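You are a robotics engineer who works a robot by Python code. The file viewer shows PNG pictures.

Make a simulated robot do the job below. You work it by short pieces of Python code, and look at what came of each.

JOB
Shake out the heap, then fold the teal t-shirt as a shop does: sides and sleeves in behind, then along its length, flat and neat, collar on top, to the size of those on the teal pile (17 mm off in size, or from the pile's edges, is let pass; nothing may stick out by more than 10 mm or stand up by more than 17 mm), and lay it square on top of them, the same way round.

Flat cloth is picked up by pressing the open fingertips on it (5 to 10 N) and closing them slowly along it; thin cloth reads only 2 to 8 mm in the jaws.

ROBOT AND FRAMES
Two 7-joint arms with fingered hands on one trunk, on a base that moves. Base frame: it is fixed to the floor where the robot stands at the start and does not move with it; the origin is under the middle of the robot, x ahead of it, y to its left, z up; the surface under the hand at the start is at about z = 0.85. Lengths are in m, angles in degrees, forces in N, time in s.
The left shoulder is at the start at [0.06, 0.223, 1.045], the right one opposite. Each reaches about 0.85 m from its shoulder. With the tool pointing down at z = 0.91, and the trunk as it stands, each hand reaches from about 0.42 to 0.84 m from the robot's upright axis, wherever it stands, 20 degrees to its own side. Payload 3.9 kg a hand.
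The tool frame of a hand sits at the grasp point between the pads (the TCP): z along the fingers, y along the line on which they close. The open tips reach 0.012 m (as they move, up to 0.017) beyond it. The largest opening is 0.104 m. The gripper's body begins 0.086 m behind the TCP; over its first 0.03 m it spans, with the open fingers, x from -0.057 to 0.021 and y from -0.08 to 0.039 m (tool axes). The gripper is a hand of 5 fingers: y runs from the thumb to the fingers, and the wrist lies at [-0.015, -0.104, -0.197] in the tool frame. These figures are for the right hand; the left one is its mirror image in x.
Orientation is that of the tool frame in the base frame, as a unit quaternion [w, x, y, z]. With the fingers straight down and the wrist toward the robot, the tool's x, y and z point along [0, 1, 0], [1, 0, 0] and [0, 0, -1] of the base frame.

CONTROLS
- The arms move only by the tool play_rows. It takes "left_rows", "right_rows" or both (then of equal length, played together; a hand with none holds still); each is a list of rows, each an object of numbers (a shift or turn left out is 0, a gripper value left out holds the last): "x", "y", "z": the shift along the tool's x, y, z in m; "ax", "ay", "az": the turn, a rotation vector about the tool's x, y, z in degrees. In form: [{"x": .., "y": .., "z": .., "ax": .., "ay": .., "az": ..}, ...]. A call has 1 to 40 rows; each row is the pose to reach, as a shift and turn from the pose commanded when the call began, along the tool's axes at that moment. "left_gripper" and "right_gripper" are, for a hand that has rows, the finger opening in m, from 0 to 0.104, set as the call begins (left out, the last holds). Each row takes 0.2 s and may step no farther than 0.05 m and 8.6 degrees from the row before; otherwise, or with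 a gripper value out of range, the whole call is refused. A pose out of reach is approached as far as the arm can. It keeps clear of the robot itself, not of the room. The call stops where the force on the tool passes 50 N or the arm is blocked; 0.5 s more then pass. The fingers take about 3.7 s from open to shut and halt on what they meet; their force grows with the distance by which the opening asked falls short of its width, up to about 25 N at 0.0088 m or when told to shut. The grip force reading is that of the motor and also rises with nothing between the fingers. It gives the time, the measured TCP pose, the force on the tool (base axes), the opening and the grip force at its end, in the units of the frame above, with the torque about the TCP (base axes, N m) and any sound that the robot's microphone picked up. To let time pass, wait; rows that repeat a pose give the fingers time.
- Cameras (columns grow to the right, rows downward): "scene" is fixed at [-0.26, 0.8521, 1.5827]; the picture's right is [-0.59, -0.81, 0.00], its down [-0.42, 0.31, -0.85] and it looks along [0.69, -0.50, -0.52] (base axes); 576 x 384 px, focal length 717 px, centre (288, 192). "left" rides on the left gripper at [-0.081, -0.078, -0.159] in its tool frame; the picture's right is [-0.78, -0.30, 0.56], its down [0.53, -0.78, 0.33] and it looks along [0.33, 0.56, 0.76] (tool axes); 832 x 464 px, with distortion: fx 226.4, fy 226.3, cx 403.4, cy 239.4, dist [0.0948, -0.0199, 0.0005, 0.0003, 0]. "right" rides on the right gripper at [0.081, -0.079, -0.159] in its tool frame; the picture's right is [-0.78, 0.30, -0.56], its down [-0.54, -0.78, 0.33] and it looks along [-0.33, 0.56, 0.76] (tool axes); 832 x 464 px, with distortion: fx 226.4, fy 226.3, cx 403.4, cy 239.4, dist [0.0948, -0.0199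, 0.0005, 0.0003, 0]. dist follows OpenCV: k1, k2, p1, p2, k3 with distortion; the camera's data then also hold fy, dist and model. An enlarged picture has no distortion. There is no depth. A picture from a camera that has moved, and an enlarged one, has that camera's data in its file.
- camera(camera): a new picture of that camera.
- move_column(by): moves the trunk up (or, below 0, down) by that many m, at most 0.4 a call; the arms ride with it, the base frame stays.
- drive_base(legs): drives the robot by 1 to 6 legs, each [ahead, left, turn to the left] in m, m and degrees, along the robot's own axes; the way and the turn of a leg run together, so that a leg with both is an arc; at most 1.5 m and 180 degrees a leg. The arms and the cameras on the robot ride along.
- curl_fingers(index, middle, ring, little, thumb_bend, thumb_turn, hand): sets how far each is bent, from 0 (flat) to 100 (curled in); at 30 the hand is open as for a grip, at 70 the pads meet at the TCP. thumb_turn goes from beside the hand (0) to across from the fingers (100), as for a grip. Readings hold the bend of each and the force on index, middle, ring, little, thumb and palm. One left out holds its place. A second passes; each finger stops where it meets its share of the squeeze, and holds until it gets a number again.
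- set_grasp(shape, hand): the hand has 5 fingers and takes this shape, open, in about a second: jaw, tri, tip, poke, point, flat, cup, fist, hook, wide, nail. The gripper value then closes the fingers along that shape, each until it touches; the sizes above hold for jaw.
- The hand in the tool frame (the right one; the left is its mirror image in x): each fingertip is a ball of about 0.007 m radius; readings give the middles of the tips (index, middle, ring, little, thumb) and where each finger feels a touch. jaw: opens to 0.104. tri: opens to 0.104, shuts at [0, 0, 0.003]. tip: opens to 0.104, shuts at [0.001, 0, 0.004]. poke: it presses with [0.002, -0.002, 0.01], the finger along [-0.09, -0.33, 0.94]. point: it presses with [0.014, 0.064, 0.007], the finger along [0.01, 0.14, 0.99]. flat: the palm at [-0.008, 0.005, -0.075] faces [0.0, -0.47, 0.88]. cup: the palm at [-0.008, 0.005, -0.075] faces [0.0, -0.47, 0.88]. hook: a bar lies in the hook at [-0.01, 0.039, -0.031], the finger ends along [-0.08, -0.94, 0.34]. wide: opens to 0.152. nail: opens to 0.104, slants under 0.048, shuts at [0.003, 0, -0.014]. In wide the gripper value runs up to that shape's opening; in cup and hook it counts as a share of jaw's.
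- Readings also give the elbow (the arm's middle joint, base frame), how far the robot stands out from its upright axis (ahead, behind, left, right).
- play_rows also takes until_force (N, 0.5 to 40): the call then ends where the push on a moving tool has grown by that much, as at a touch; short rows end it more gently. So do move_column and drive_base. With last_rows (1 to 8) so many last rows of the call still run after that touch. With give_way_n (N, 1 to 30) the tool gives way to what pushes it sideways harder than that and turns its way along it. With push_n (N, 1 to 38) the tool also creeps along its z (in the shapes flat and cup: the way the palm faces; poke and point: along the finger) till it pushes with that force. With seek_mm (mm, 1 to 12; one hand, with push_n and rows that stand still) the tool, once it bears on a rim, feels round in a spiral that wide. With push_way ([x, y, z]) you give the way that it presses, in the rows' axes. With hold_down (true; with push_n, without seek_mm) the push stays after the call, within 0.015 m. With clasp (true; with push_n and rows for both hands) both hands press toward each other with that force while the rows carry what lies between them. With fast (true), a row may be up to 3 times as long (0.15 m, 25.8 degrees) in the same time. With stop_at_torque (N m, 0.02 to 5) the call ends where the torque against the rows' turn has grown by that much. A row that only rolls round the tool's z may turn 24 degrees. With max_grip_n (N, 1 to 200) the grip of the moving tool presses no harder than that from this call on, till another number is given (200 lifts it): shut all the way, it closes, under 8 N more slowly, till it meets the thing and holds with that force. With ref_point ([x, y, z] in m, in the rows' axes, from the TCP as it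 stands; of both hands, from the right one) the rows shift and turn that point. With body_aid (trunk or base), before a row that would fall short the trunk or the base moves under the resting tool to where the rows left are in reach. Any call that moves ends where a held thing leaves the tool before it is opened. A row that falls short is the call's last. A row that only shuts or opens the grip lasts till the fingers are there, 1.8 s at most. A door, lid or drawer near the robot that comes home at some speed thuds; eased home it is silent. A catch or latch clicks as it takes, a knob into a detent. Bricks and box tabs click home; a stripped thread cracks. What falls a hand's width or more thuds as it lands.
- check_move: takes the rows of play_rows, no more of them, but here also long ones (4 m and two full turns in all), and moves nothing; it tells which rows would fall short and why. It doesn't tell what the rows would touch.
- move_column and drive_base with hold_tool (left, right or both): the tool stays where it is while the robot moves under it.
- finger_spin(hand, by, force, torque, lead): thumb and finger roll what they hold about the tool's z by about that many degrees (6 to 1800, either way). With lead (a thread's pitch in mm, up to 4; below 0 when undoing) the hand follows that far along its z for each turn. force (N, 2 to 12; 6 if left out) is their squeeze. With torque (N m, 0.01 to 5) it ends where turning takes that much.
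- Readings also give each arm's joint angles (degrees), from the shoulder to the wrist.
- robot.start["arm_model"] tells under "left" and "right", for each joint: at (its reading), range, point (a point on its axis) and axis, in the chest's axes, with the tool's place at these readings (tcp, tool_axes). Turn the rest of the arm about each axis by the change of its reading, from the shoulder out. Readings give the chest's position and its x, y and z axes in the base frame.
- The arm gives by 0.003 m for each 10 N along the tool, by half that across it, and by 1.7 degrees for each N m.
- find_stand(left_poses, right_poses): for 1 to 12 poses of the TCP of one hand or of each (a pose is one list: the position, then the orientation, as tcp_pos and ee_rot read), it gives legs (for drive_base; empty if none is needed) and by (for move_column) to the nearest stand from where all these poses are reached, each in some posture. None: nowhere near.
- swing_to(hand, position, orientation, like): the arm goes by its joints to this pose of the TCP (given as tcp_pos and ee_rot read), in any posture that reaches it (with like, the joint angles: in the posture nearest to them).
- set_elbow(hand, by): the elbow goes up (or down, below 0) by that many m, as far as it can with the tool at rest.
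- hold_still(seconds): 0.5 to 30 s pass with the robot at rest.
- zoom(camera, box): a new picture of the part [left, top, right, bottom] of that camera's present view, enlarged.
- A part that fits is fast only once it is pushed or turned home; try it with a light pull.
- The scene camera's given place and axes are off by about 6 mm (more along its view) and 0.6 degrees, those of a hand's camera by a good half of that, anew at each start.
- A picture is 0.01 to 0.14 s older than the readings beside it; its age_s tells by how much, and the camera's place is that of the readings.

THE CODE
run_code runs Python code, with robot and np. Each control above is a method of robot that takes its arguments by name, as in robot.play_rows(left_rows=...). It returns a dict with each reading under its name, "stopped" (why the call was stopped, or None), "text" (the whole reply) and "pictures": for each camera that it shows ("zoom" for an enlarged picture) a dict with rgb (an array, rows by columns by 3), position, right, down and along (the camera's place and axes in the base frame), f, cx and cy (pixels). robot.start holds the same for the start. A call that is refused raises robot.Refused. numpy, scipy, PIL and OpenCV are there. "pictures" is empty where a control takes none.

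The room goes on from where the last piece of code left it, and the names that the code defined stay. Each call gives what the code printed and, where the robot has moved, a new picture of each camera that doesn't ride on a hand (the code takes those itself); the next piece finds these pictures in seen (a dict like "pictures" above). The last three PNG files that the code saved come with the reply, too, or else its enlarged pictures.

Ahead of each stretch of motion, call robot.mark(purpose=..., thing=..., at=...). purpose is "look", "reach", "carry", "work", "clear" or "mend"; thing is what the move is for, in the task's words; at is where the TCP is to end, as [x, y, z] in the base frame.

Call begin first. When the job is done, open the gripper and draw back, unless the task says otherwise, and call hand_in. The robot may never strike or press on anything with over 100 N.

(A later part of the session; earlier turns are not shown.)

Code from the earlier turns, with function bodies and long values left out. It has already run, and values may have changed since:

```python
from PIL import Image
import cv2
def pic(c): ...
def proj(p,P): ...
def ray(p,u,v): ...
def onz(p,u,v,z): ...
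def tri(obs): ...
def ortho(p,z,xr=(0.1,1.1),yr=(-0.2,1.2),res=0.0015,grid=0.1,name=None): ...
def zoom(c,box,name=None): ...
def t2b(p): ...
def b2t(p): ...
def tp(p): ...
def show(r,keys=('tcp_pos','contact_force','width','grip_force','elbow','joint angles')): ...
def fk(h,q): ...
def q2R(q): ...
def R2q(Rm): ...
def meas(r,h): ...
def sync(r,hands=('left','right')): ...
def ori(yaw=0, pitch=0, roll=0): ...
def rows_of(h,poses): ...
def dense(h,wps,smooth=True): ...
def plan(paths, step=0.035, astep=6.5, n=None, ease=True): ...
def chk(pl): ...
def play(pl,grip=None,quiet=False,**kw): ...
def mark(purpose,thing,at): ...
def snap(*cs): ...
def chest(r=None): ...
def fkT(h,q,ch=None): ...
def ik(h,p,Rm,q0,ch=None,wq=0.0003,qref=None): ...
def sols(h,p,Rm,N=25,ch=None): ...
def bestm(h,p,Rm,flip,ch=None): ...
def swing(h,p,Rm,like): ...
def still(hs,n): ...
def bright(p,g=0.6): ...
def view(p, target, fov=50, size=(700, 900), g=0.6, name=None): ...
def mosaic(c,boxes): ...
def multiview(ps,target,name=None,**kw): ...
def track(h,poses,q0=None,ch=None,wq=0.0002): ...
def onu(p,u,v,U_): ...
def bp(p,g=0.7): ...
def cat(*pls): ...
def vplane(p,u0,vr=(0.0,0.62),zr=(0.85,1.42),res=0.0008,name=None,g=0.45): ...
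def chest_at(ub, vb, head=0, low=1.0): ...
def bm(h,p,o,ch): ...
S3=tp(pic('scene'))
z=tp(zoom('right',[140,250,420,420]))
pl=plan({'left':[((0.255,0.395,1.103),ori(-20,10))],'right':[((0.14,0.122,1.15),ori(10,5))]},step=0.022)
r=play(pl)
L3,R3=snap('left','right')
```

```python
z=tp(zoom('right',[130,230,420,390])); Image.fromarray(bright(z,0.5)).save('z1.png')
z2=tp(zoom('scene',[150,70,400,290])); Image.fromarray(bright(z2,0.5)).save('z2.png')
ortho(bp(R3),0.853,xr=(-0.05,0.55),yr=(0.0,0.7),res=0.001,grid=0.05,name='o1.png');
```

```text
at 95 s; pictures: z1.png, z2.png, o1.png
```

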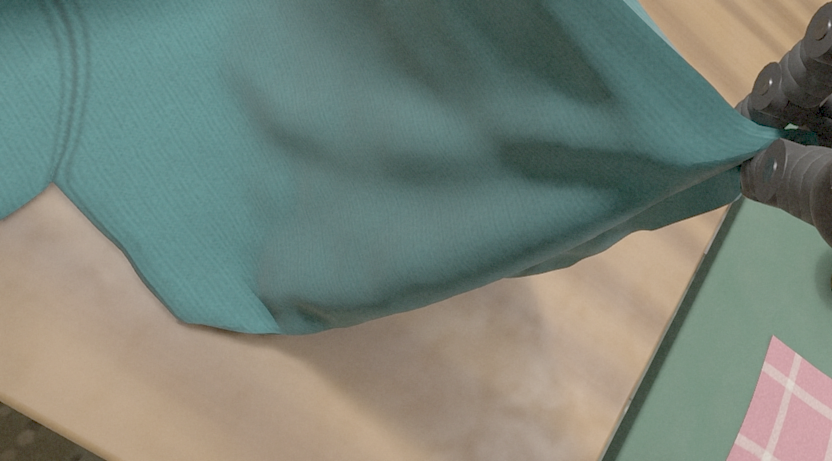

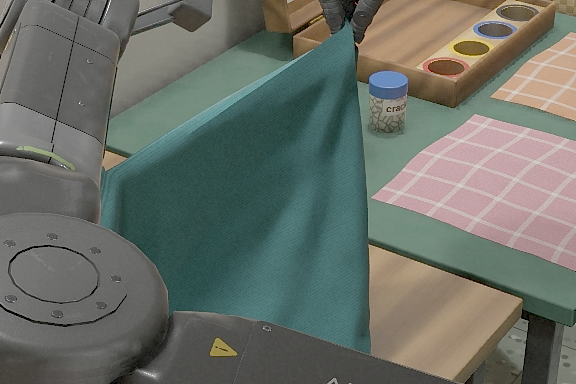

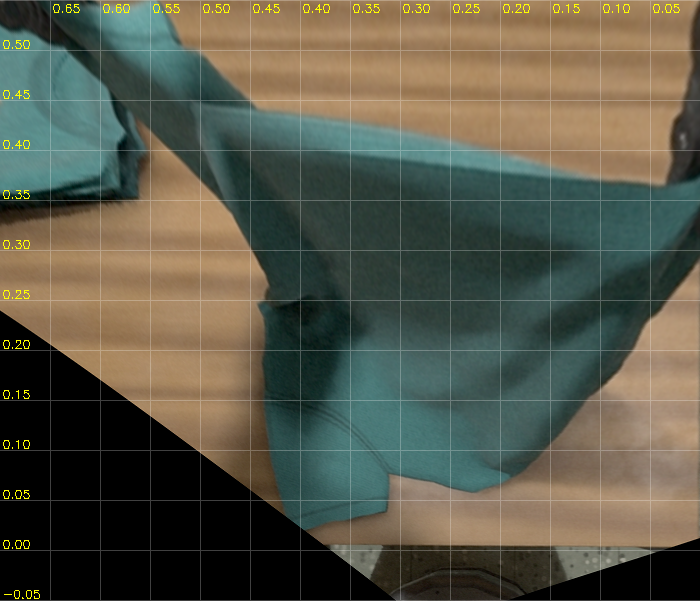

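```python
mark('work','teal t-shirt',(0.16,0.41,1.20))
pl=plan({'left':[((0.165,0.405,1.205),ori(-10,15))],'right':[((0.15,0.122,1.145),ori(15,5))]},step=0.022)
print(chk(pl)[:200])
r=play(pl); sync(r)
L3,R3=snap('left','right')
```

```text
every row is in reach
left fingertips at the last pose, as now bent (base frame): [[0.454, 0.517, 1.202], [0.453, 0.534, 1.201], [0.444, 0.549, 1.206], [0.441, 0.565, 1.218], [0.445, 0.524, 1.202]]
ri
t 97.6 stopped None base [-0.0295, 0.2667, 20.7] [-0.373  0.334]
  left tcpT [0.1661 0.4044 1.2055] F [-0.6 -0.5 -0.5] w 0.0 g 24.7 elbT [-0.11  0.72  1.32] [123.8, 32.3, -94.3, 100.0, 73.5, -71.4, 63.3]
  right tcpT [0.15   0.1225 1.1447] F [ 0.6 -0.  -0.6] w 0.0 g 25.3 elbT [-0.15 -0.14  1.24] [110.3, 53.8, -84.0, 103.6, 80.7, -73.5, 37.6]
at 98 s; pictures: scene, left.png, right.png
```

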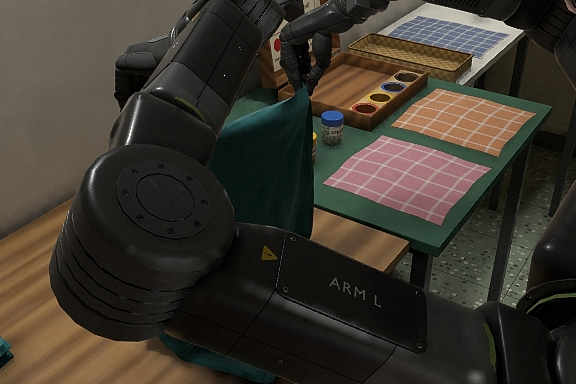

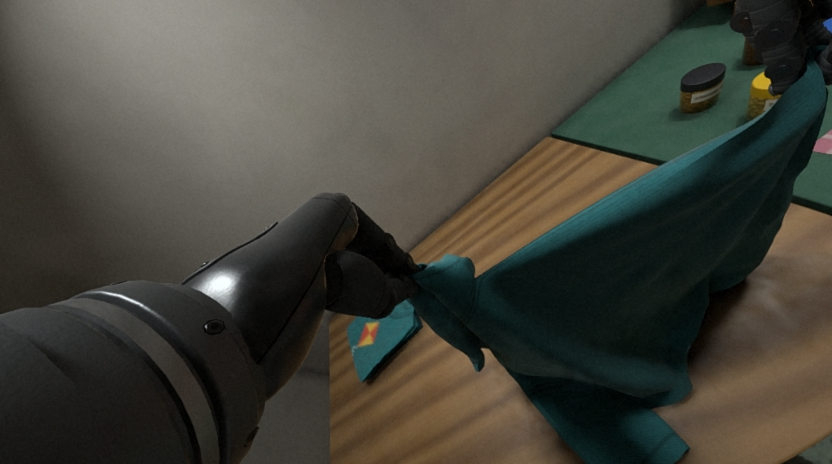

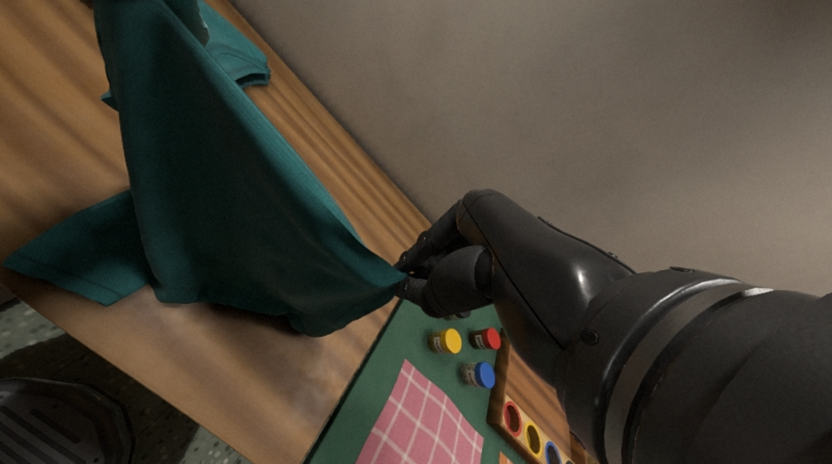

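```python
z=tp(zoom('right',[200,240,420,360])); Image.fromarray(bright(z,0.45)).save('z1.png')
z2=tp(zoom('left',[640,130,832,340])); Image.fromarray(bright(z2,0.45)).save('z2.png')
z3=tp(zoom('left',[440,310,720,464])); Image.fromarray(bright(z3,0.45)).save('z3.png')
```

```text
at 98 s; pictures: z1.png, z2.png, z3.png
```

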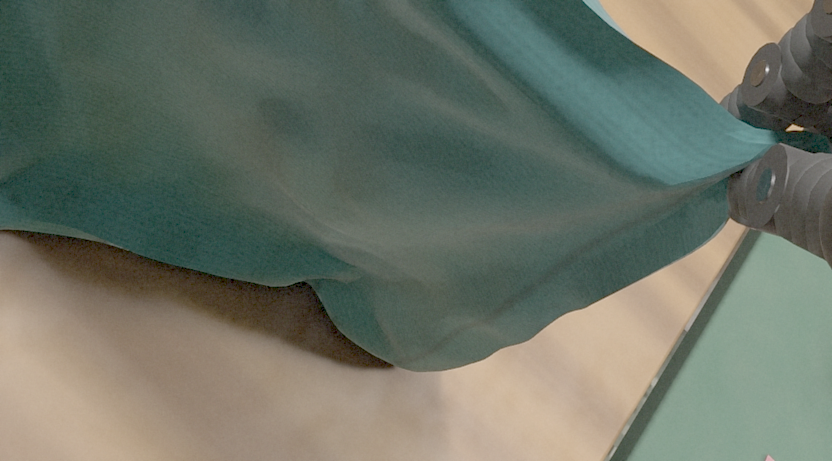

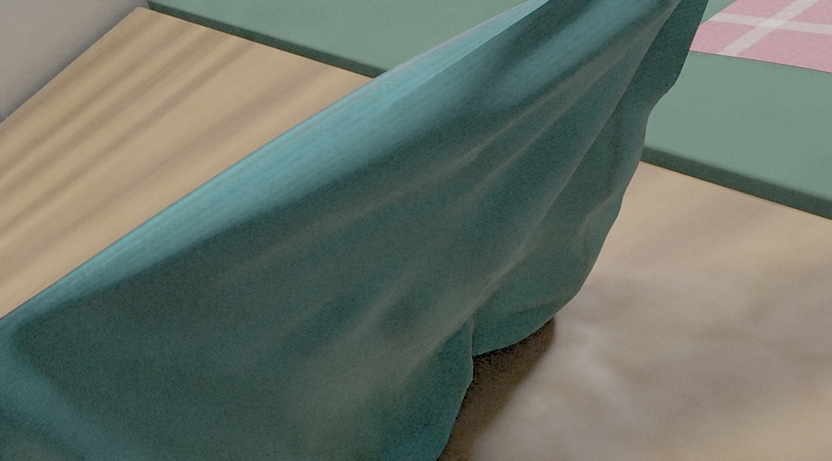

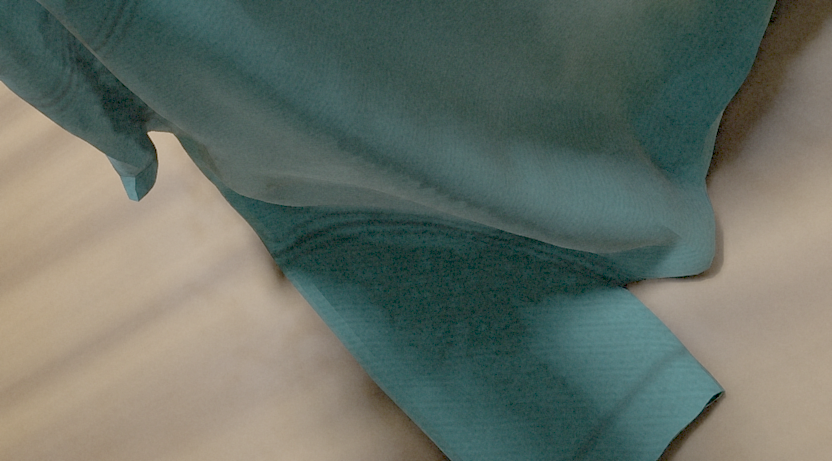

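```python
mark('work','teal t-shirt',(0.33,0.40,1.09))
pl=plan({'left':[((0.22,0.405,1.20),ori(-12,15)),((0.33,0.402,1.095),ori(-18,15))],'right':[((0.195,0.118,1.165),ori(15,8)),((0.285,0.116,1.08),ori(18,12))]},step=0.022)
print(chk(pl)[:200])
r=play(pl); sync(r)
L3,R3=snap('left','right')
ortho(bp(R3),0.853,xr=(-0.05,0.55),yr=(0.0,0.7),res=0.001,grid=0.05,name='o1.png');
```

```text
every row is in reach
left fingertips at the last pose, as now bent (base frame): [[0.608, 0.573, 1.093], [0.609, 0.59, 1.091], [0.603, 0.605, 1.096], [0.602, 0.621, 1.108], [0.6, 0.58, 1.093]]
right 
t 101.2 stopped None base [-0.0295, 0.2667, 20.7] [-0.373  0.334]
  left tcpT [0.3302 0.4011 1.0958] F [-0.9 -0.4 -0.2] w 0.0 g 25.1 elbT [-0.05  0.66  1.24] [105.0, 20.6, -96.7, 64.3, 74.2, -47.1, 35.5]
  right tcpT [0.2852 0.1156 1.08  ] F [ 0.4  0.  -0.3] w 0.0 g 24.7 elbT [-0.1 -0.1  1.2] [99.0, 43.8, -86.2, 79.0, 76.4, -52.8, 22.2]
at 102 s; pictures: scene, left.png, right.png, o1.png
```

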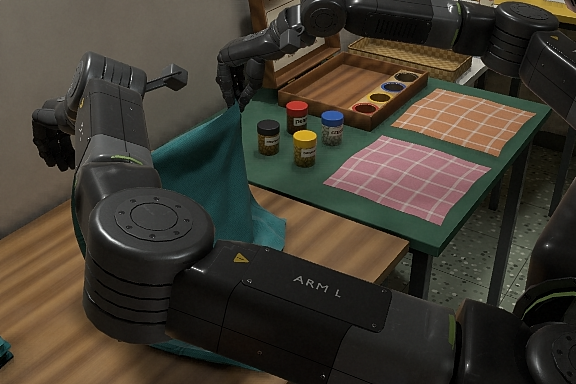

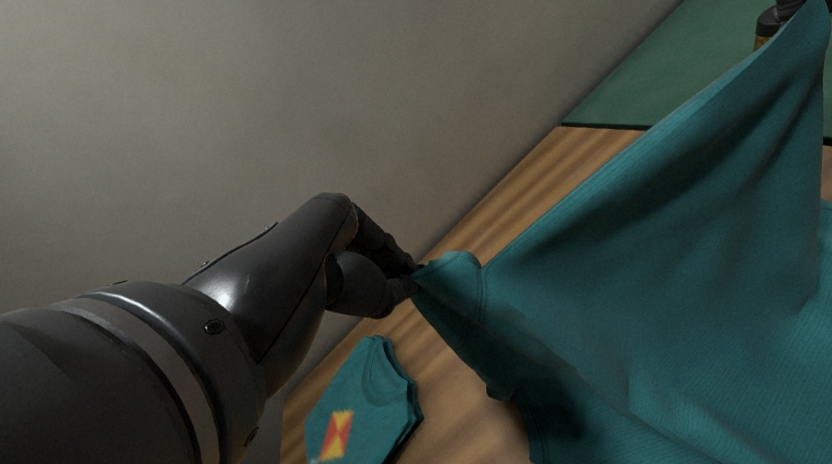

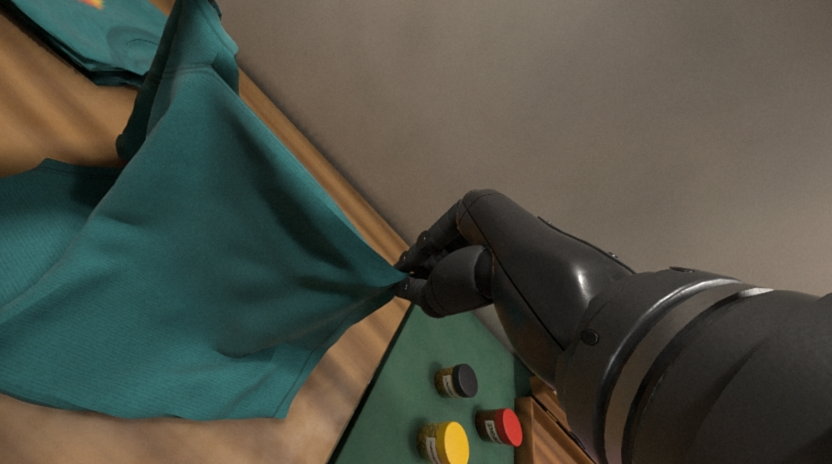

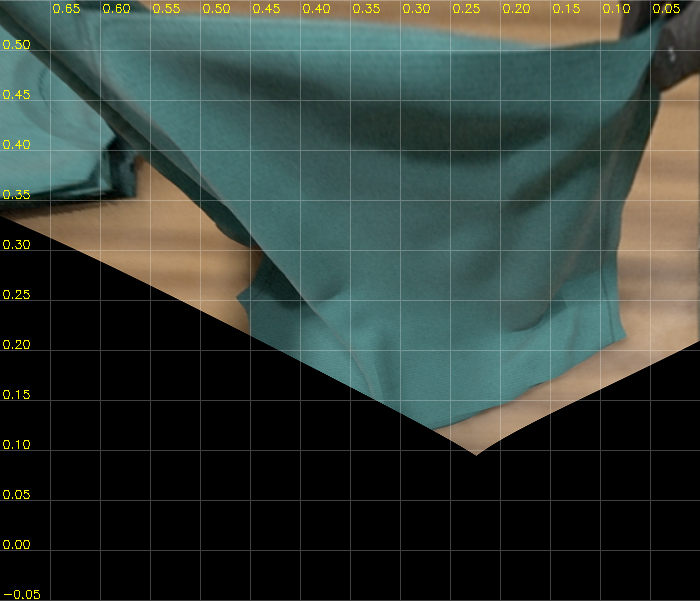

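```python
mark('work','teal t-shirt',(0.40,0.39,1.095))
r=robot.move_column(by=-0.11,hold_tool='both'); show(r); sync(r)
r=robot.drive_base(legs=[[0.07,-0.02,0]]); show(r); sync(r); print(r['stands out'],chest())
L3,R3=snap('left','right')
```

```text
t 104.0 stopped None base [-0.0295, 0.2667, 20.7] [-0.373  0.334]
  left tcpT [0.3295 0.4016 1.0969] F [-0.7 -0.3 -0.3] w 0.0 g 24.8 elbT [-0.03  0.66  1.18] [121.6, 21.2, -90.7, 64.8, 81.2, -59.0, 31.0]
  right tcpT [0.2849 0.1155 1.0809] F [ 0.5 -0.5 -0.6] w 0.0 g 24.9 elbT [-0.08 -0.1   1.13] [115.7, 43.6, -79.7, 79.3, 81.5, -67.1, 20.6]
t 105.8 stopped None base [0.0422, 0.2724, 20.8] [-0.304  0.314]
  left tcpT [0.3991 0.3815 1.0969] F [-0.5 -0.4 -0.2] w 0.0 g 24.7 elbT [0.04 0.64 1.18] [121.6, 21.3, -90.8, 65.0, 81.1, -59.0, 31.2]
  right tcpT [0.3537 0.0953 1.0812] F [ 0.1  0.1 -0.8] w 0.0 g 25.0 elbT [-0.01 -0.12  1.13] [115.7, 43.8, -79.7, 79.8, 81.2, -66.9, 20.9]
[0.74, 0.42, 0.39, 0.51] (array([-0.2856,  0.3145,  1.0625]), array([[ 0.9869, -0.001 ,  0.1614],
       [ 0.0011,  1.    , -0.0005],
       [-0.1613,  0.0006,  0.9869]]))
at 106 s; pictures: scene, left.png, right.png
```

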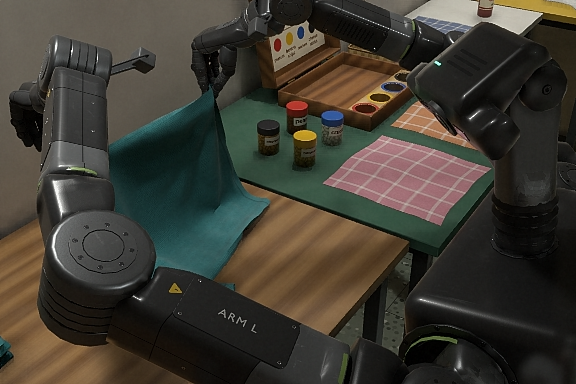

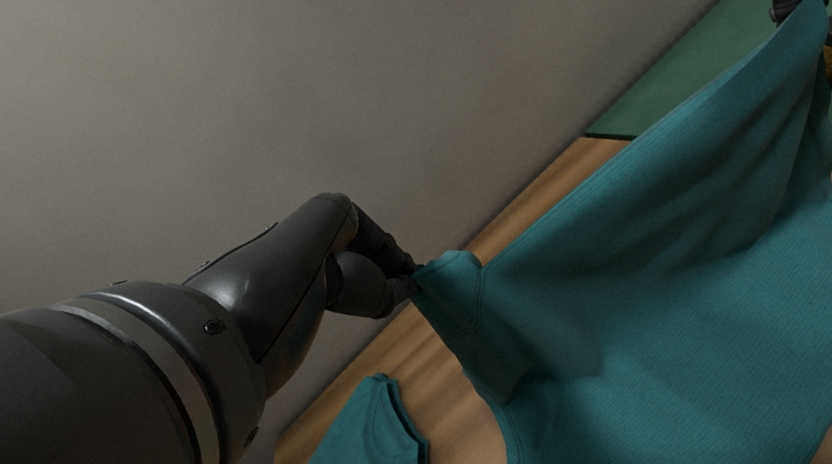

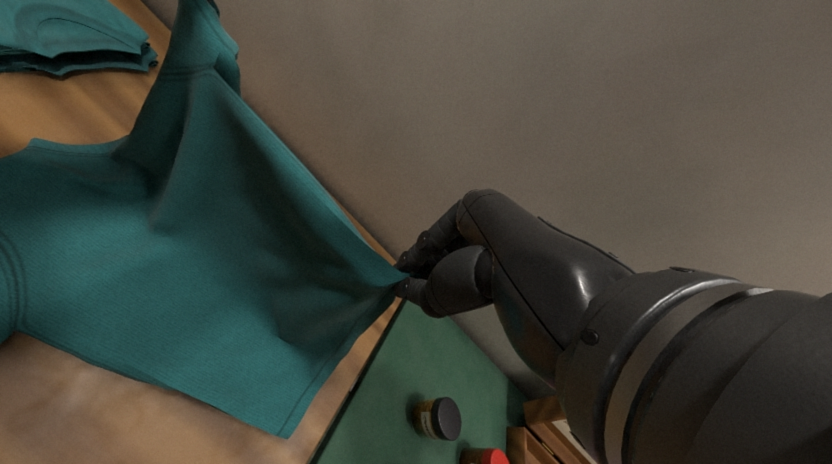

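```python
def multiortho(ps,z,name=None,g=0.7,**kw):
    out=None; grid=kw.pop('grid',0.05)
    ims=[ortho(bp(p,g),z,grid=0,**kw) for p in ps]
    out=ims[0].copy()
    for im in ims[1:]:
        m=cv2.erode((im.sum(-1)>0).astype(np.uint8),np.ones((5,5)))>0; out[m]=im[m]
    xr,yr,res=kw['xr'],kw['yr'],kw['res']; raw=out.copy(); ov=out.copy()
    for x in np.arange(np.ceil(xr[0]/grid)*grid,xr[1],grid):
        k=int(round((xr[1]-x)/res)); cv2.line(ov,(0,k),(out.shape[1],k),(255,255,255),1)
    for y in np.arange(np.ceil(yr[0]/grid)*grid,yr[1],grid):
        k=int(round((yr[1]-y)/res)); cv2.line(ov,(k,0),(k,out.shape[0]),(255,255,255),1)
    out=cv2.addWeighted(ov,0.2,out,0.8,0)
    for x in np.arange(np.ceil(xr[0]/grid)*grid,xr[1],grid):
        cv2.putText(out,f'{x:.2f}',(2,int(round((xr[1]-x)/res))-2),0,0.4,(255,255,0),1)
    for y in np.arange(np.ceil(yr[0]/grid)*grid,yr[1],grid):
        cv2.putText(out,f'{y:.2f}',(int(round((yr[1]-y)/res))+2,12),0,0.4,(255,255,0),1)
    if name: Image.fromarray(out).save(name)
    return raw
ps=[R3]+mosaic('right',[[0,110,330,450]])
multiortho(ps,0.853,'o1.png',xr=(0.0,0.6),yr=(0.0,0.65),res=0.0008);
```

```text
at 108 s; pictures: o1.png
```

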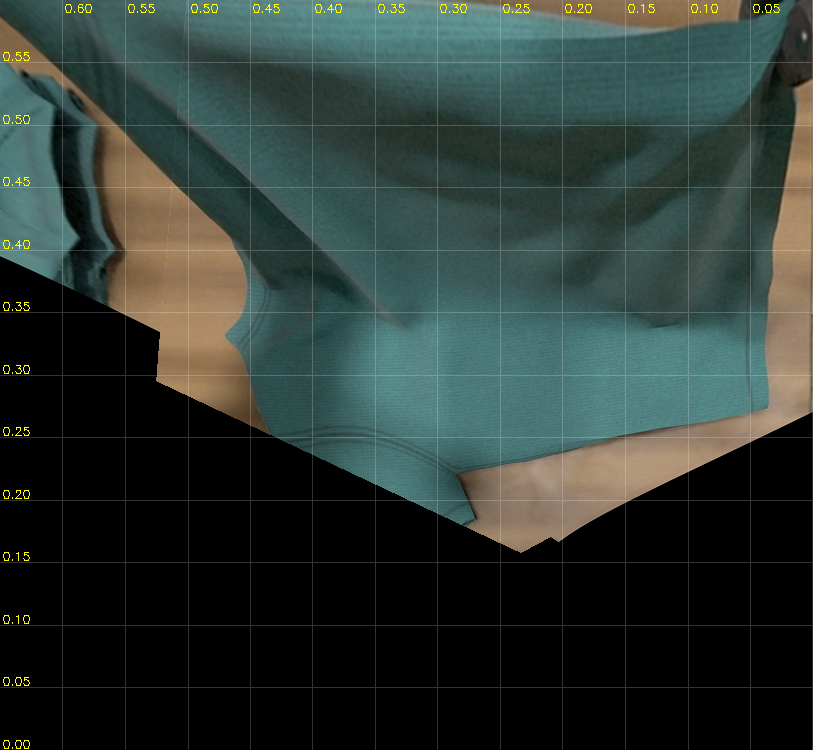

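```python
mark('work','teal t-shirt',(0.555,0.36,0.895))
pl=plan({'left':[((0.45,0.372,1.01),ori(-18,25)),((0.51,0.365,0.94),ori(-18,35)),((0.555,0.36,0.895),ori(-18,42))],'right':[((0.415,0.085,0.995),ori(10,22)),((0.49,0.075,0.92),ori(6,30)),((0.55,0.07,0.878),ori(5,37))]},step=0.022)
print(chk(pl))
for h in pl:
    q,e,a=track(h,pl[h])[-1]; print(h,q.round(0),e,fkT(h,q)[2][3:6].round(2))
```

```text
every row is in reach
left fingertips at the last pose, as now bent (base frame): [[0.835, 0.613, 0.893], [0.837, 0.63, 0.892], [0.829, 0.645, 0.894], [0.822, 0.661, 0.905], [0.828, 0.62, 0.889]]
right fingertips at the last pose, as now bent (base frame): [[0.927, 0.353, 0.875], [0.937, 0.335, 0.875], [0.94, 0.321, 0.876], [0.942, 0.305, 0.888], [0.924, 0.34, 0.869]]
left [ 91.   4. -89.  28.  31.  -7.  56.] 2.6675729870153203e-06 [[0.08 0.54 1.01]
 [0.17 0.52 1.  ]
 [0.36 0.44 0.97]]
right [ 89.  24. -82.  41.  37. -15.  46.] 1.3518328246653179e-06 [[ 0.06 -0.03  1.  ]
 [ 0.15 -0.02  0.99]
 [ 0.35  0.04  0.97]]
at 108 s; pictures: scene
```

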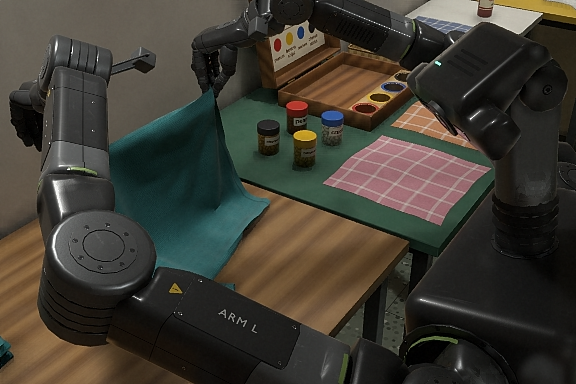

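```python
r=play(pl); sync(r)
L3,R3=snap('left','right')
```

```text
t 111.5 stopped None base [0.042, 0.2723, 20.8] [-0.305  0.314]
  left tcpT [0.5571 0.3587 0.8947] F [-1.7 -0.1 -0.7] w 0.0 g 24.5 elbT [0.08 0.54 1.01] [91.1, 3.8, -88.7, 27.1, 32.5, -6.6, 54.0]
  right tcpT [0.5513 0.0692 0.8771] F [-0.1 -0.3  0. ] w 0.0 g 24.8 elbT [ 0.05 -0.03  1.  ] [88.1, 24.5, -80.4, 40.7, 37.4, -15.9, 44.0]
at 112 s; pictures: scene, left.png, right.png
```

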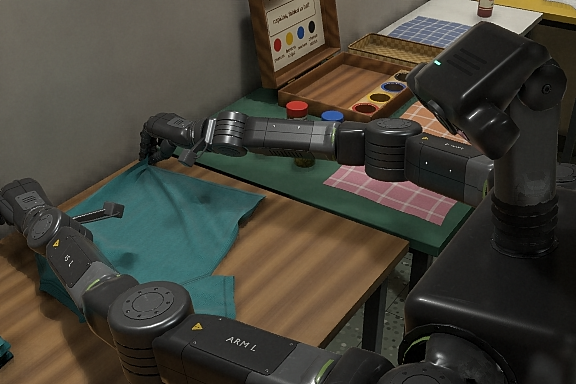

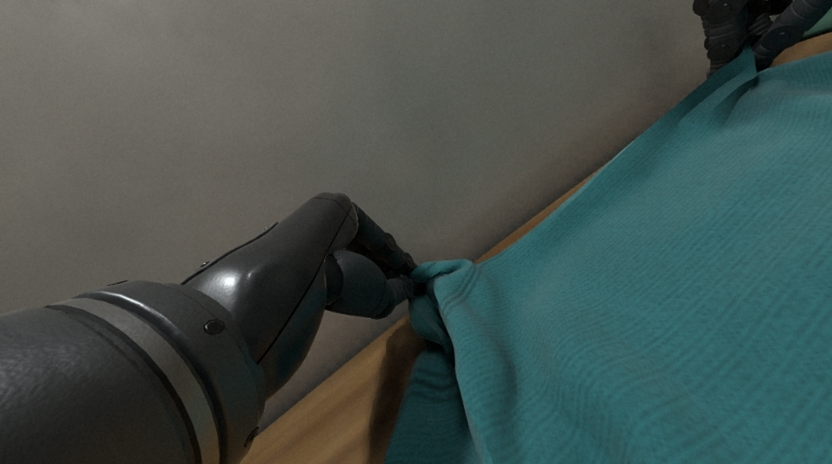

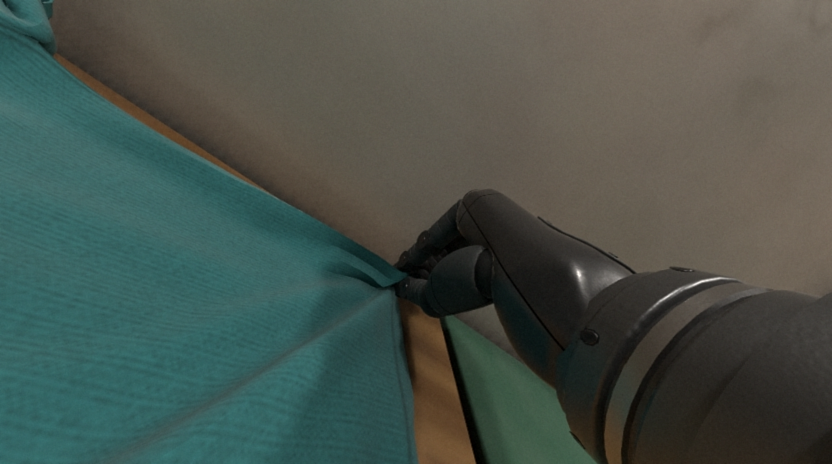

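```python
S3=tp(pic('scene'))
zs=tp(zoom('scene',[20,130,300,330])); 
multiortho([S3,zs],0.853,'o1.png',xr=(0.0,0.62),yr=(-0.05,0.65),res=0.0009)
z=tp(zoom('left',[360,230,540,440])); Image.fromarray(bright(z,0.55)).save('z1.png')
z=tp(zoom('right',[300,220,460,340])); Image.fromarray(bright(z,0.55)).save('z2.png')
```

```text
at 112 s; pictures: o1.png, z1.png, z2.png
```

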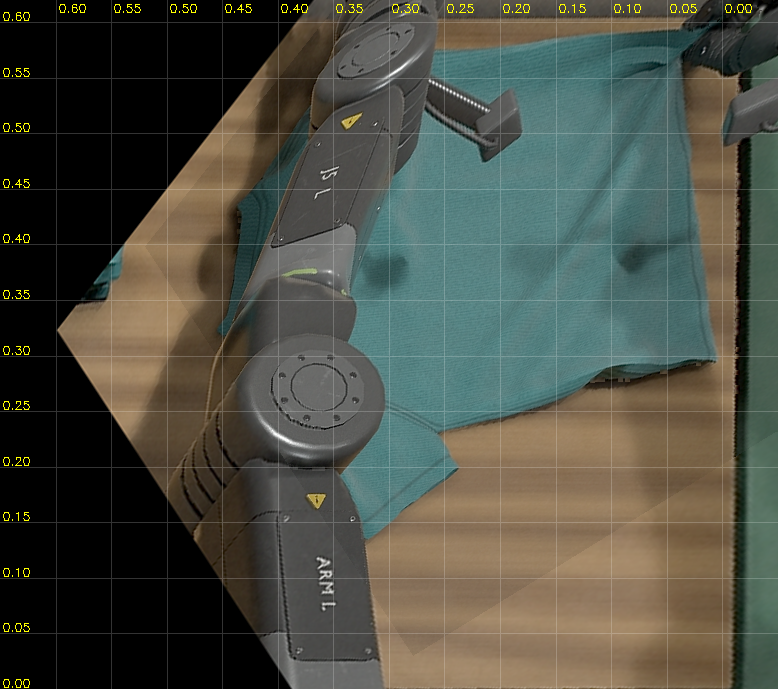

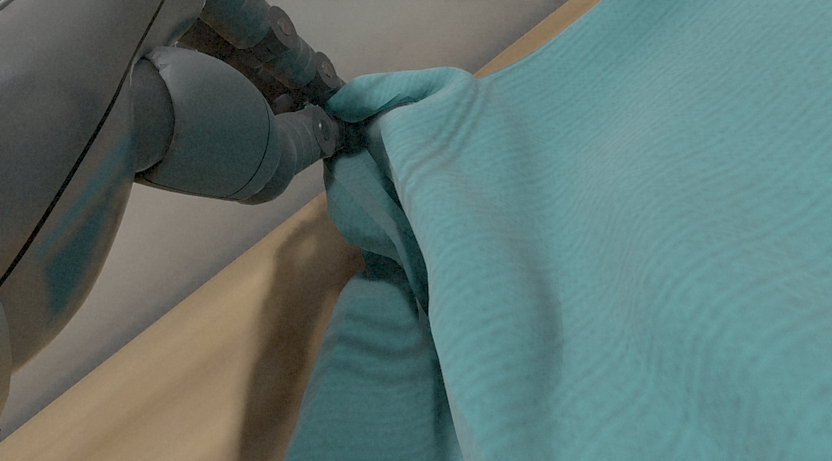

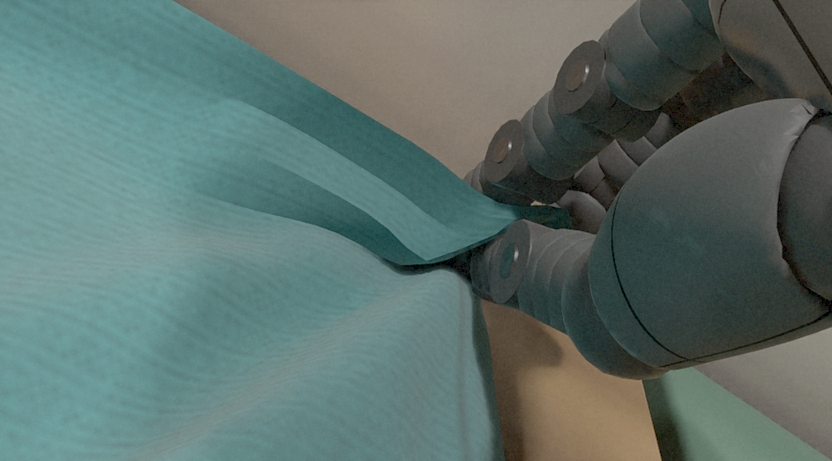

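```python
mark('clear','teal t-shirt',(0.20,0.40,1.06))
pl=plan({'left':[((0.53,0.37,0.96),ori(-18,35)),((0.38,0.40,1.06),ori(-5,15)),((0.20,0.42,1.06),ori(5,0))],'right':[((0.53,0.055,0.94),ori(5,32)),((0.40,0.04,1.05),ori(3,15)),((0.25,0.04,1.06),ori(0,0))]},step=0.035)
print(chk(pl)[:200])
r=play(cat(still(['left','right'],5),pl),grip={'left':0.032,'right':0.032}); sync(r)
L3,R3=snap('left','right')
multiortho([L3],0.853,'o1.png',xr=(0.0,0.62),yr=(-0.05,0.65),res=0.0009);
```

```text
every row is in reach
left fingertips at the last pose, as now bent (base frame): [[0.48, 0.544, 1.056], [0.473, 0.56, 1.054], [0.463, 0.573, 1.06], [0.458, 0.589, 1.072], [0.469, 0.548, 1.058]]
right
t 116.7 stopped None base [0.042, 0.2723, 20.8] [-0.305  0.314]
  left tcpT [0.1981 0.4205 1.0598] F [-0.2 -0.2  0.2] w 0.0345 g 0.0 elbT [-0.03  0.71  1.23] [138.1, 34.0, -100.2, 106.4, 88.0, -83.6, 76.7]
  right tcpT [0.2484 0.039  1.0593] F [ 0.2  0.  -0.3] w 0.0312 g 0.1 elbT [-0.06 -0.17  1.14] [123.1, 55.4, -85.2, 98.1, 81.5, -84.7, 43.0]
at 117 s; pictures: scene, left.png, right.png, o1.png
```

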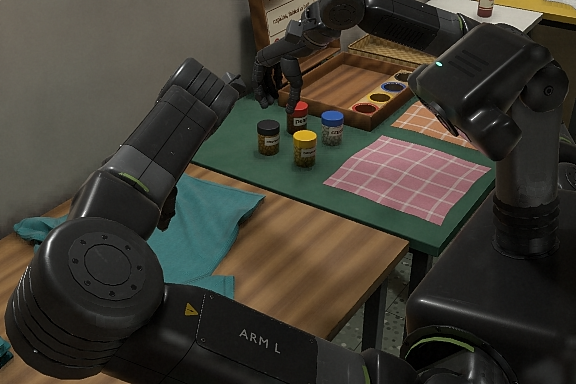

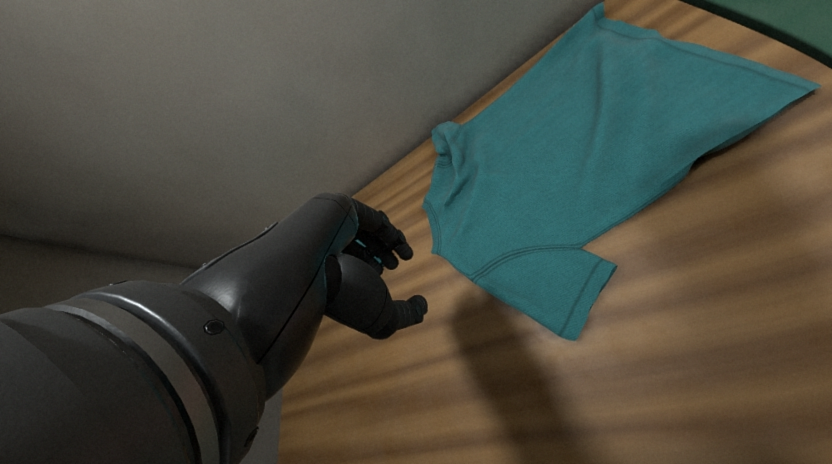

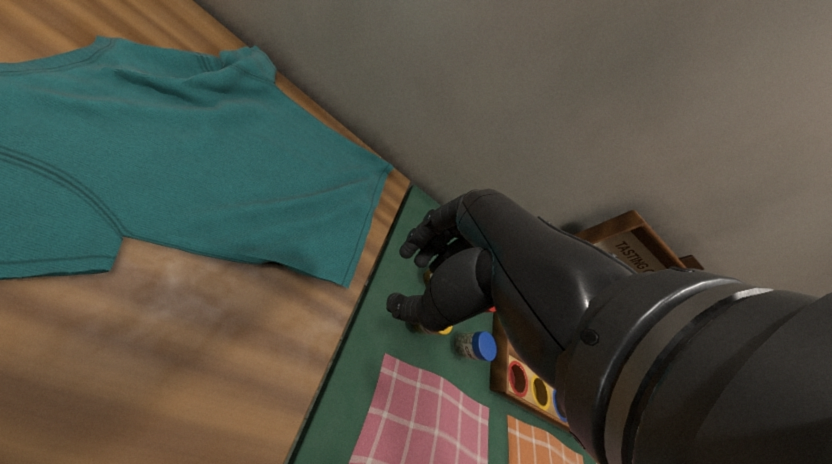

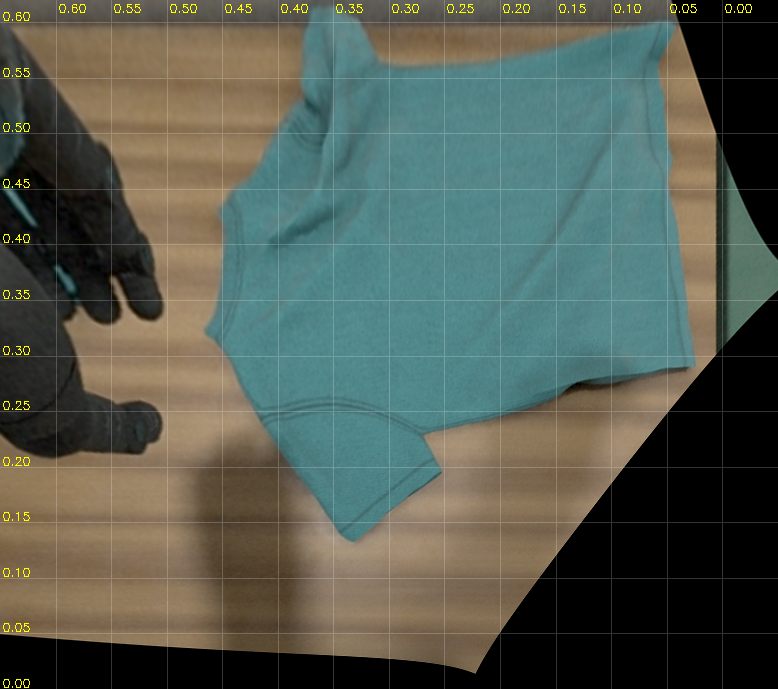

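```python
psL=[L3]+mosaic('left',[[470,200,680,360]]); psR=[R3]+mosaic('right',[[200,170,420,310]])
multiortho(psL,0.853,'o1.png',xr=(0.1,0.3),yr=(0.2,0.45),res=0.0004,grid=0.02);
multiortho(psR,0.853,'o2.png',xr=(0.18,0.4),yr=(0.0,0.3),res=0.0004,grid=0.02);
z=tp(zoom('right',[150,20,330,130])); Image.fromarray(bright(z,0.6)).save('z1.png')
```

```text
at 117 s; pictures: o1.png, o2.png, z1.png
```

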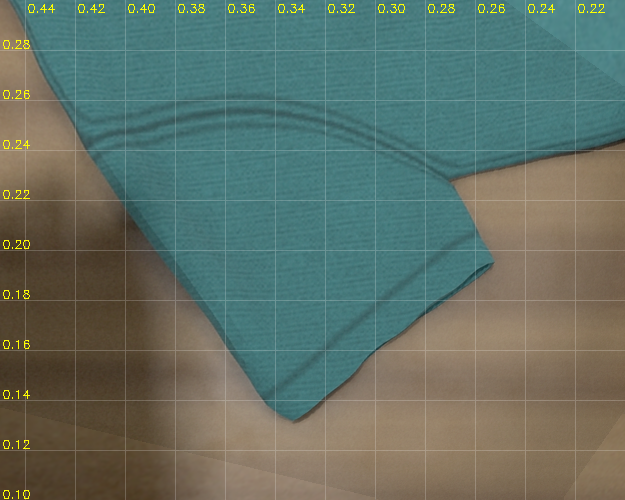

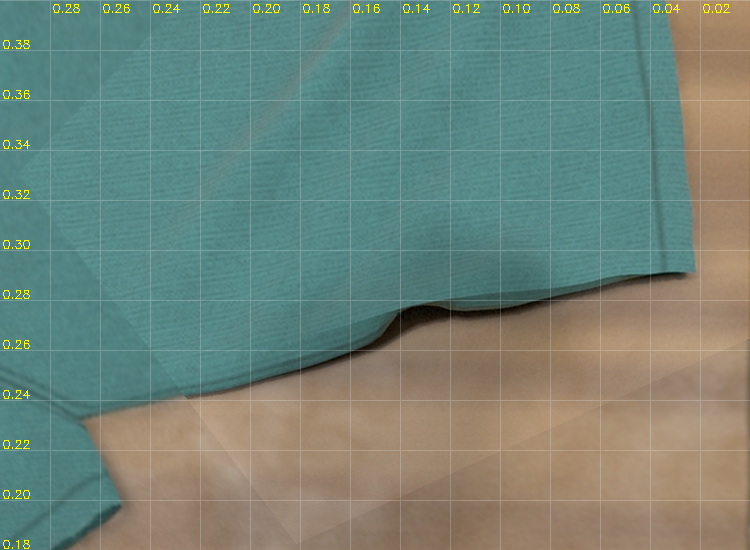

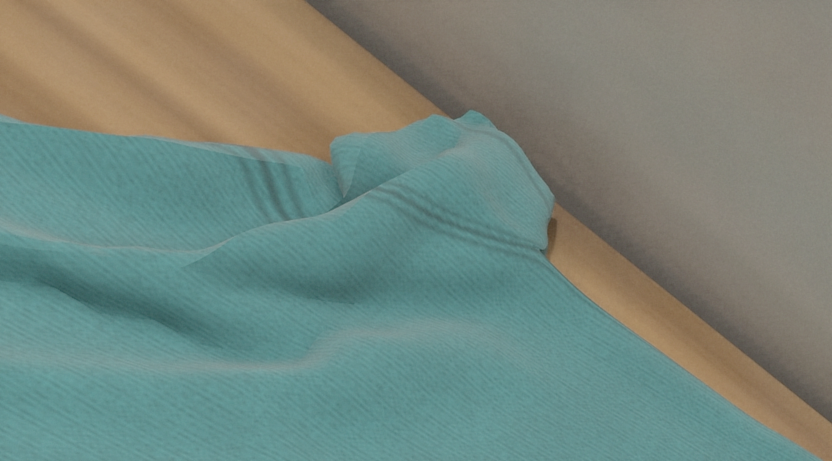

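```python
pl=plan({'left':[((0.168,0.315,0.92),ori(32,0)),((0.166,0.309,0.868),ori(32,0))],'right':[((0.296,0.052,0.92),ori(10,0)),((0.299,0.052,0.868),ori(10,0))]},step=0.03)
print(len(pl['left']),chk(pl)[:400])
pl2={'left':pl['left']+[(np.array([0.055,0.35,0.89]),ori(22,0))],'right':pl['right']+[(np.array([0.13,0.08,0.88]),ori(3,0))]}
print(chk(pl2)[:400])
for h in pl2:
    for q,e,a in track(h,pl2[h])[-2:]: print(h,q.round(0),round(e,4),fkT(h,q)[2][3].round(2))
```

```text
10 every row is in reach
left fingertips at the last pose, as now bent (base frame): [[0.503, 0.448, 0.864], [0.49, 0.459, 0.865], [0.477, 0.469, 0.868], [0.466, 0.48, 0.88], [0.47, 0.414, 0.865]]
right fingertips at the last pose, as now bent (base frame): [[0.716, 0.258, 0.864], [0.725, 0.244, 0.865], [0.734, 0.23, 0.868], [0.743, 0.217, 0.88], [0.678, 0.228, 0.865]]
every row is in reach
left fingertips at the last pose, as now bent (base frame): [[0.387, 0.444, 0.886], [0.376, 0.457, 0.887], [0.365, 0.469, 0.89], [0.356, 0.482, 0.902], [0.348, 0.416, 0.887]]
right fingertips at the last pose, as now bent (base frame): [[0.55, 0.222, 0.876], [0.558, 0.207, 0.877], [0.564, 0.192, 0.88], [0.571, 0.178, 0.892], [0.508, 0.197, 0.877]]
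left [ 123.    5. -112.  105.   79.  -89.  130.] 0.0 [0.06 0.55 1.18]
left [ 129.   12. -107.  132.   81.  -91.  139.] 0.0 [0.03 0.59 1.21]
right [103.  55. -93.  96.  70. -59.  38.] 0.0 [-0.04 -0.17  1.07]
right [105.  69. -91. 136.  60. -76.  67.] 0.0 [-0.11 -0.21  1.07]
at 117 s; pictures: scene
```

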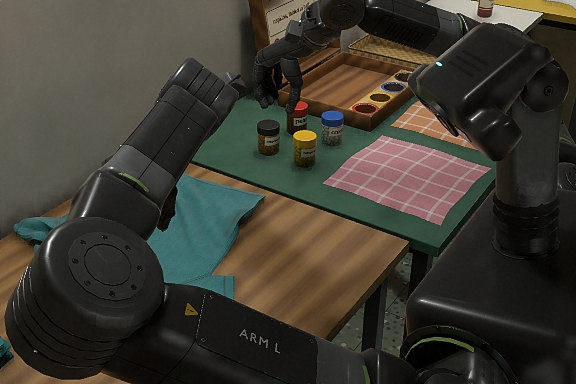

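```python
mark('reach','near sleeve and side of the teal t-shirt',(0.166,0.309,0.863))
r=play(pl)
mark('work','near sleeve and side of the teal t-shirt',(0.166,0.309,0.863))
r=play(still(['left','right'],4),push_n=7)
La,Ra=snap('left','right')
r=play(still(['left','right'],4),grip={'left':0.0,'right':0.0},push_n=7)
zl=tp(zoom('left',[350,200,530,340])); Image.fromarray(bright(zl,0.55)).save('z1.png')
zr=tp(zoom('right',[300,200,480,340])); Image.fromarray(bright(zr,0.55)).save('z2.png')
L3,R3=tp(pic('left')),tp(pic('right'))
Image.fromarray(np.vstack([La['rgb'][150:380],Ra['rgb'][150:380]])).save('v1.png')
```

```text
t 119.9 stopped None base [0.042, 0.2723, 20.8] [-0.305  0.314]
  left tcpT [0.1669 0.3086 0.8684] F [-0.4 -0.1  0.3] w 0.0345 g 0.0 elbT [0.05 0.55 1.18] [123.1, 4.7, -111.9, 104.6, 79.5, -88.9, 129.6]
  right tcpT [0.299  0.0523 0.8685] F [ 0.4 -0.5  0.1] w 0.0312 g 0.2 elbT [-0.04 -0.16  1.07] [102.5, 54.8, -92.4, 96.0, 70.7, -59.1, 37.1]
left off target by [ 0.0012  0.     -0.0051]
right off target by [ 0.0014  0.0007 -0.005 ]
t 121.3 stopped None base [0.042, 0.2723, 20.8] [-0.305  0.314]
  left tcpT [0.1672 0.309  0.8629] F [-0.2  0.6 10.1] w 0.0327 g 0.2 elbT [0.06 0.54 1.18] [122.3, 4.3, -112.5, 104.4, 78.4, -88.8, 130.3]
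  right tcpT [0.3004 0.0527 0.863 ] F [ 0.6 -0.4  7.8] w 0.0303 g 0.0 elbT [-0.04 -0.16  1.06] [101.5, 54.7, -92.5, 95.7, 69.6, -57.9, 37.4]
left off target by [-0.0003 -0.0006  0.0004]
right off target by [-0.0008 -0.0008  0.001 ]
t 124.3 stopped None base [0.042, 0.2723, 20.8] [-0.305  0.314]
  left tcpT [0.1669 0.3084 0.8633] F [-0.2  0.4  7.1] w 0.0 g 25.3 elbT [0.06 0.55 1.18] [122.3, 4.5, -112.2, 104.3, 78.7, -88.8, 129.9]
  right tcpT [0.2996 0.052  0.864 ] F [ 0.4 -2.1  6.9] w 0.0 g 24.7 elbT [-0.04 -0.16  1.06] [101.7, 54.7, -92.4, 95.8, 69.9, -58.4, 37.3]
at 124 s; pictures: scene, z1.png, z2.png, v1.png
```

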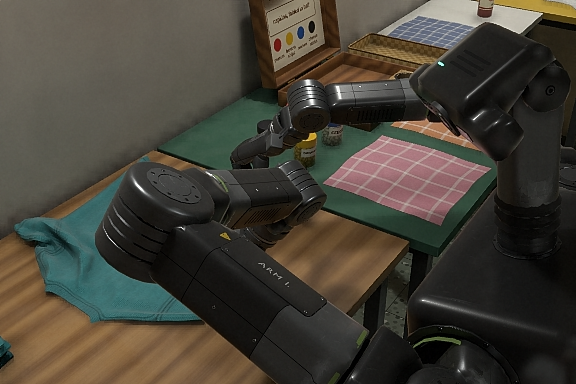

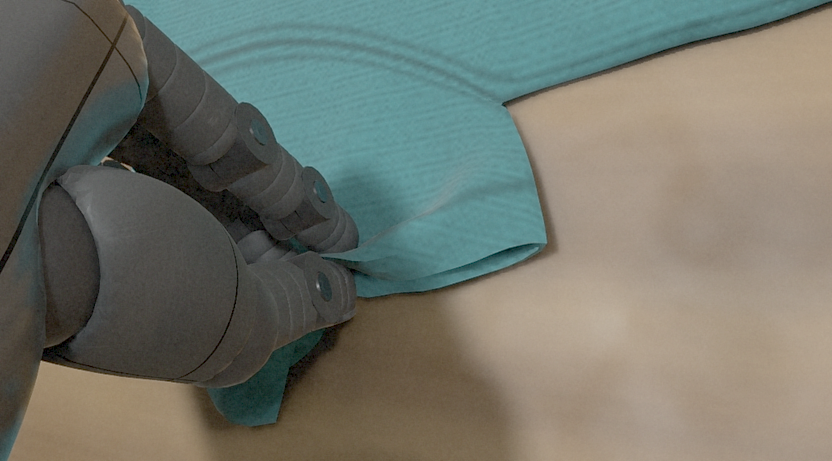

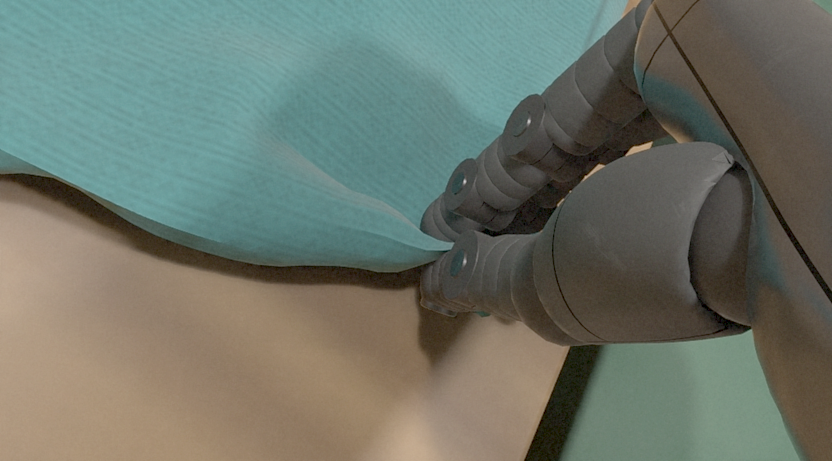

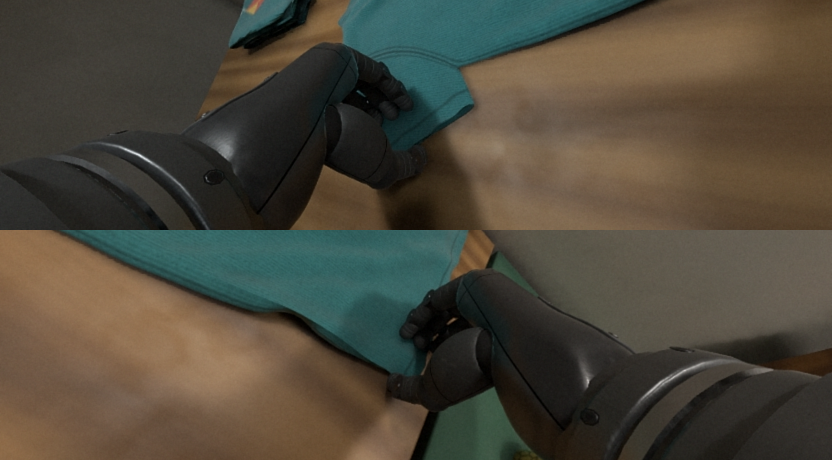

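```python
mark('work','teal t-shirt',(0.052,0.355,0.878))
pl=plan({'left':[((0.16,0.318,0.879),ori(30,0)),((0.125,0.35,0.88),ori(26,0)),((0.055,0.355,0.878),ori(24,0))],'right':[((0.285,0.056,0.877),ori(9,0)),((0.205,0.071,0.877),ori(4,0)),((0.132,0.074,0.875),ori(3,0))]},step=0.016)
print(len(pl['left']),chk(pl)[:200])
r=play(pl); sync(r)
L3,R3=snap('left','right')
multiortho([L3],0.853,'o1.png',xr=(0.0,0.62),yr=(-0.05,0.65),res=0.0009);
```

```text
13 every row is in reach
left fingertips at the last pose, as now bent (base frame): [[0.371, 0.435, 0.87], [0.357, 0.447, 0.871], [0.344, 0.457, 0.875], [0.333, 0.469, 0.887], [0.357, 0.432, 0.871]]
rig
t 127.4 stopped None base [0.042, 0.2723, 20.8] [-0.305  0.314]
  left tcpT [0.0544 0.3554 0.8753] F [ 0.1 -0.4  0.2] w 0.0 g 24.7 elbT [0.04 0.59 1.2 ] [127.1, 12.0, -108.3, 132.3, 79.8, -91.6, 142.1]
  right tcpT [0.132  0.0744 0.8715] F [ 0.3 -0.4 -0.2] w 0.0 g 25.3 elbT [-0.12 -0.21  1.07] [102.6, 70.1, -91.0, 134.8, 59.2, -74.5, 66.2]
at 127 s; pictures: scene, left.png, right.png, o1.png
```

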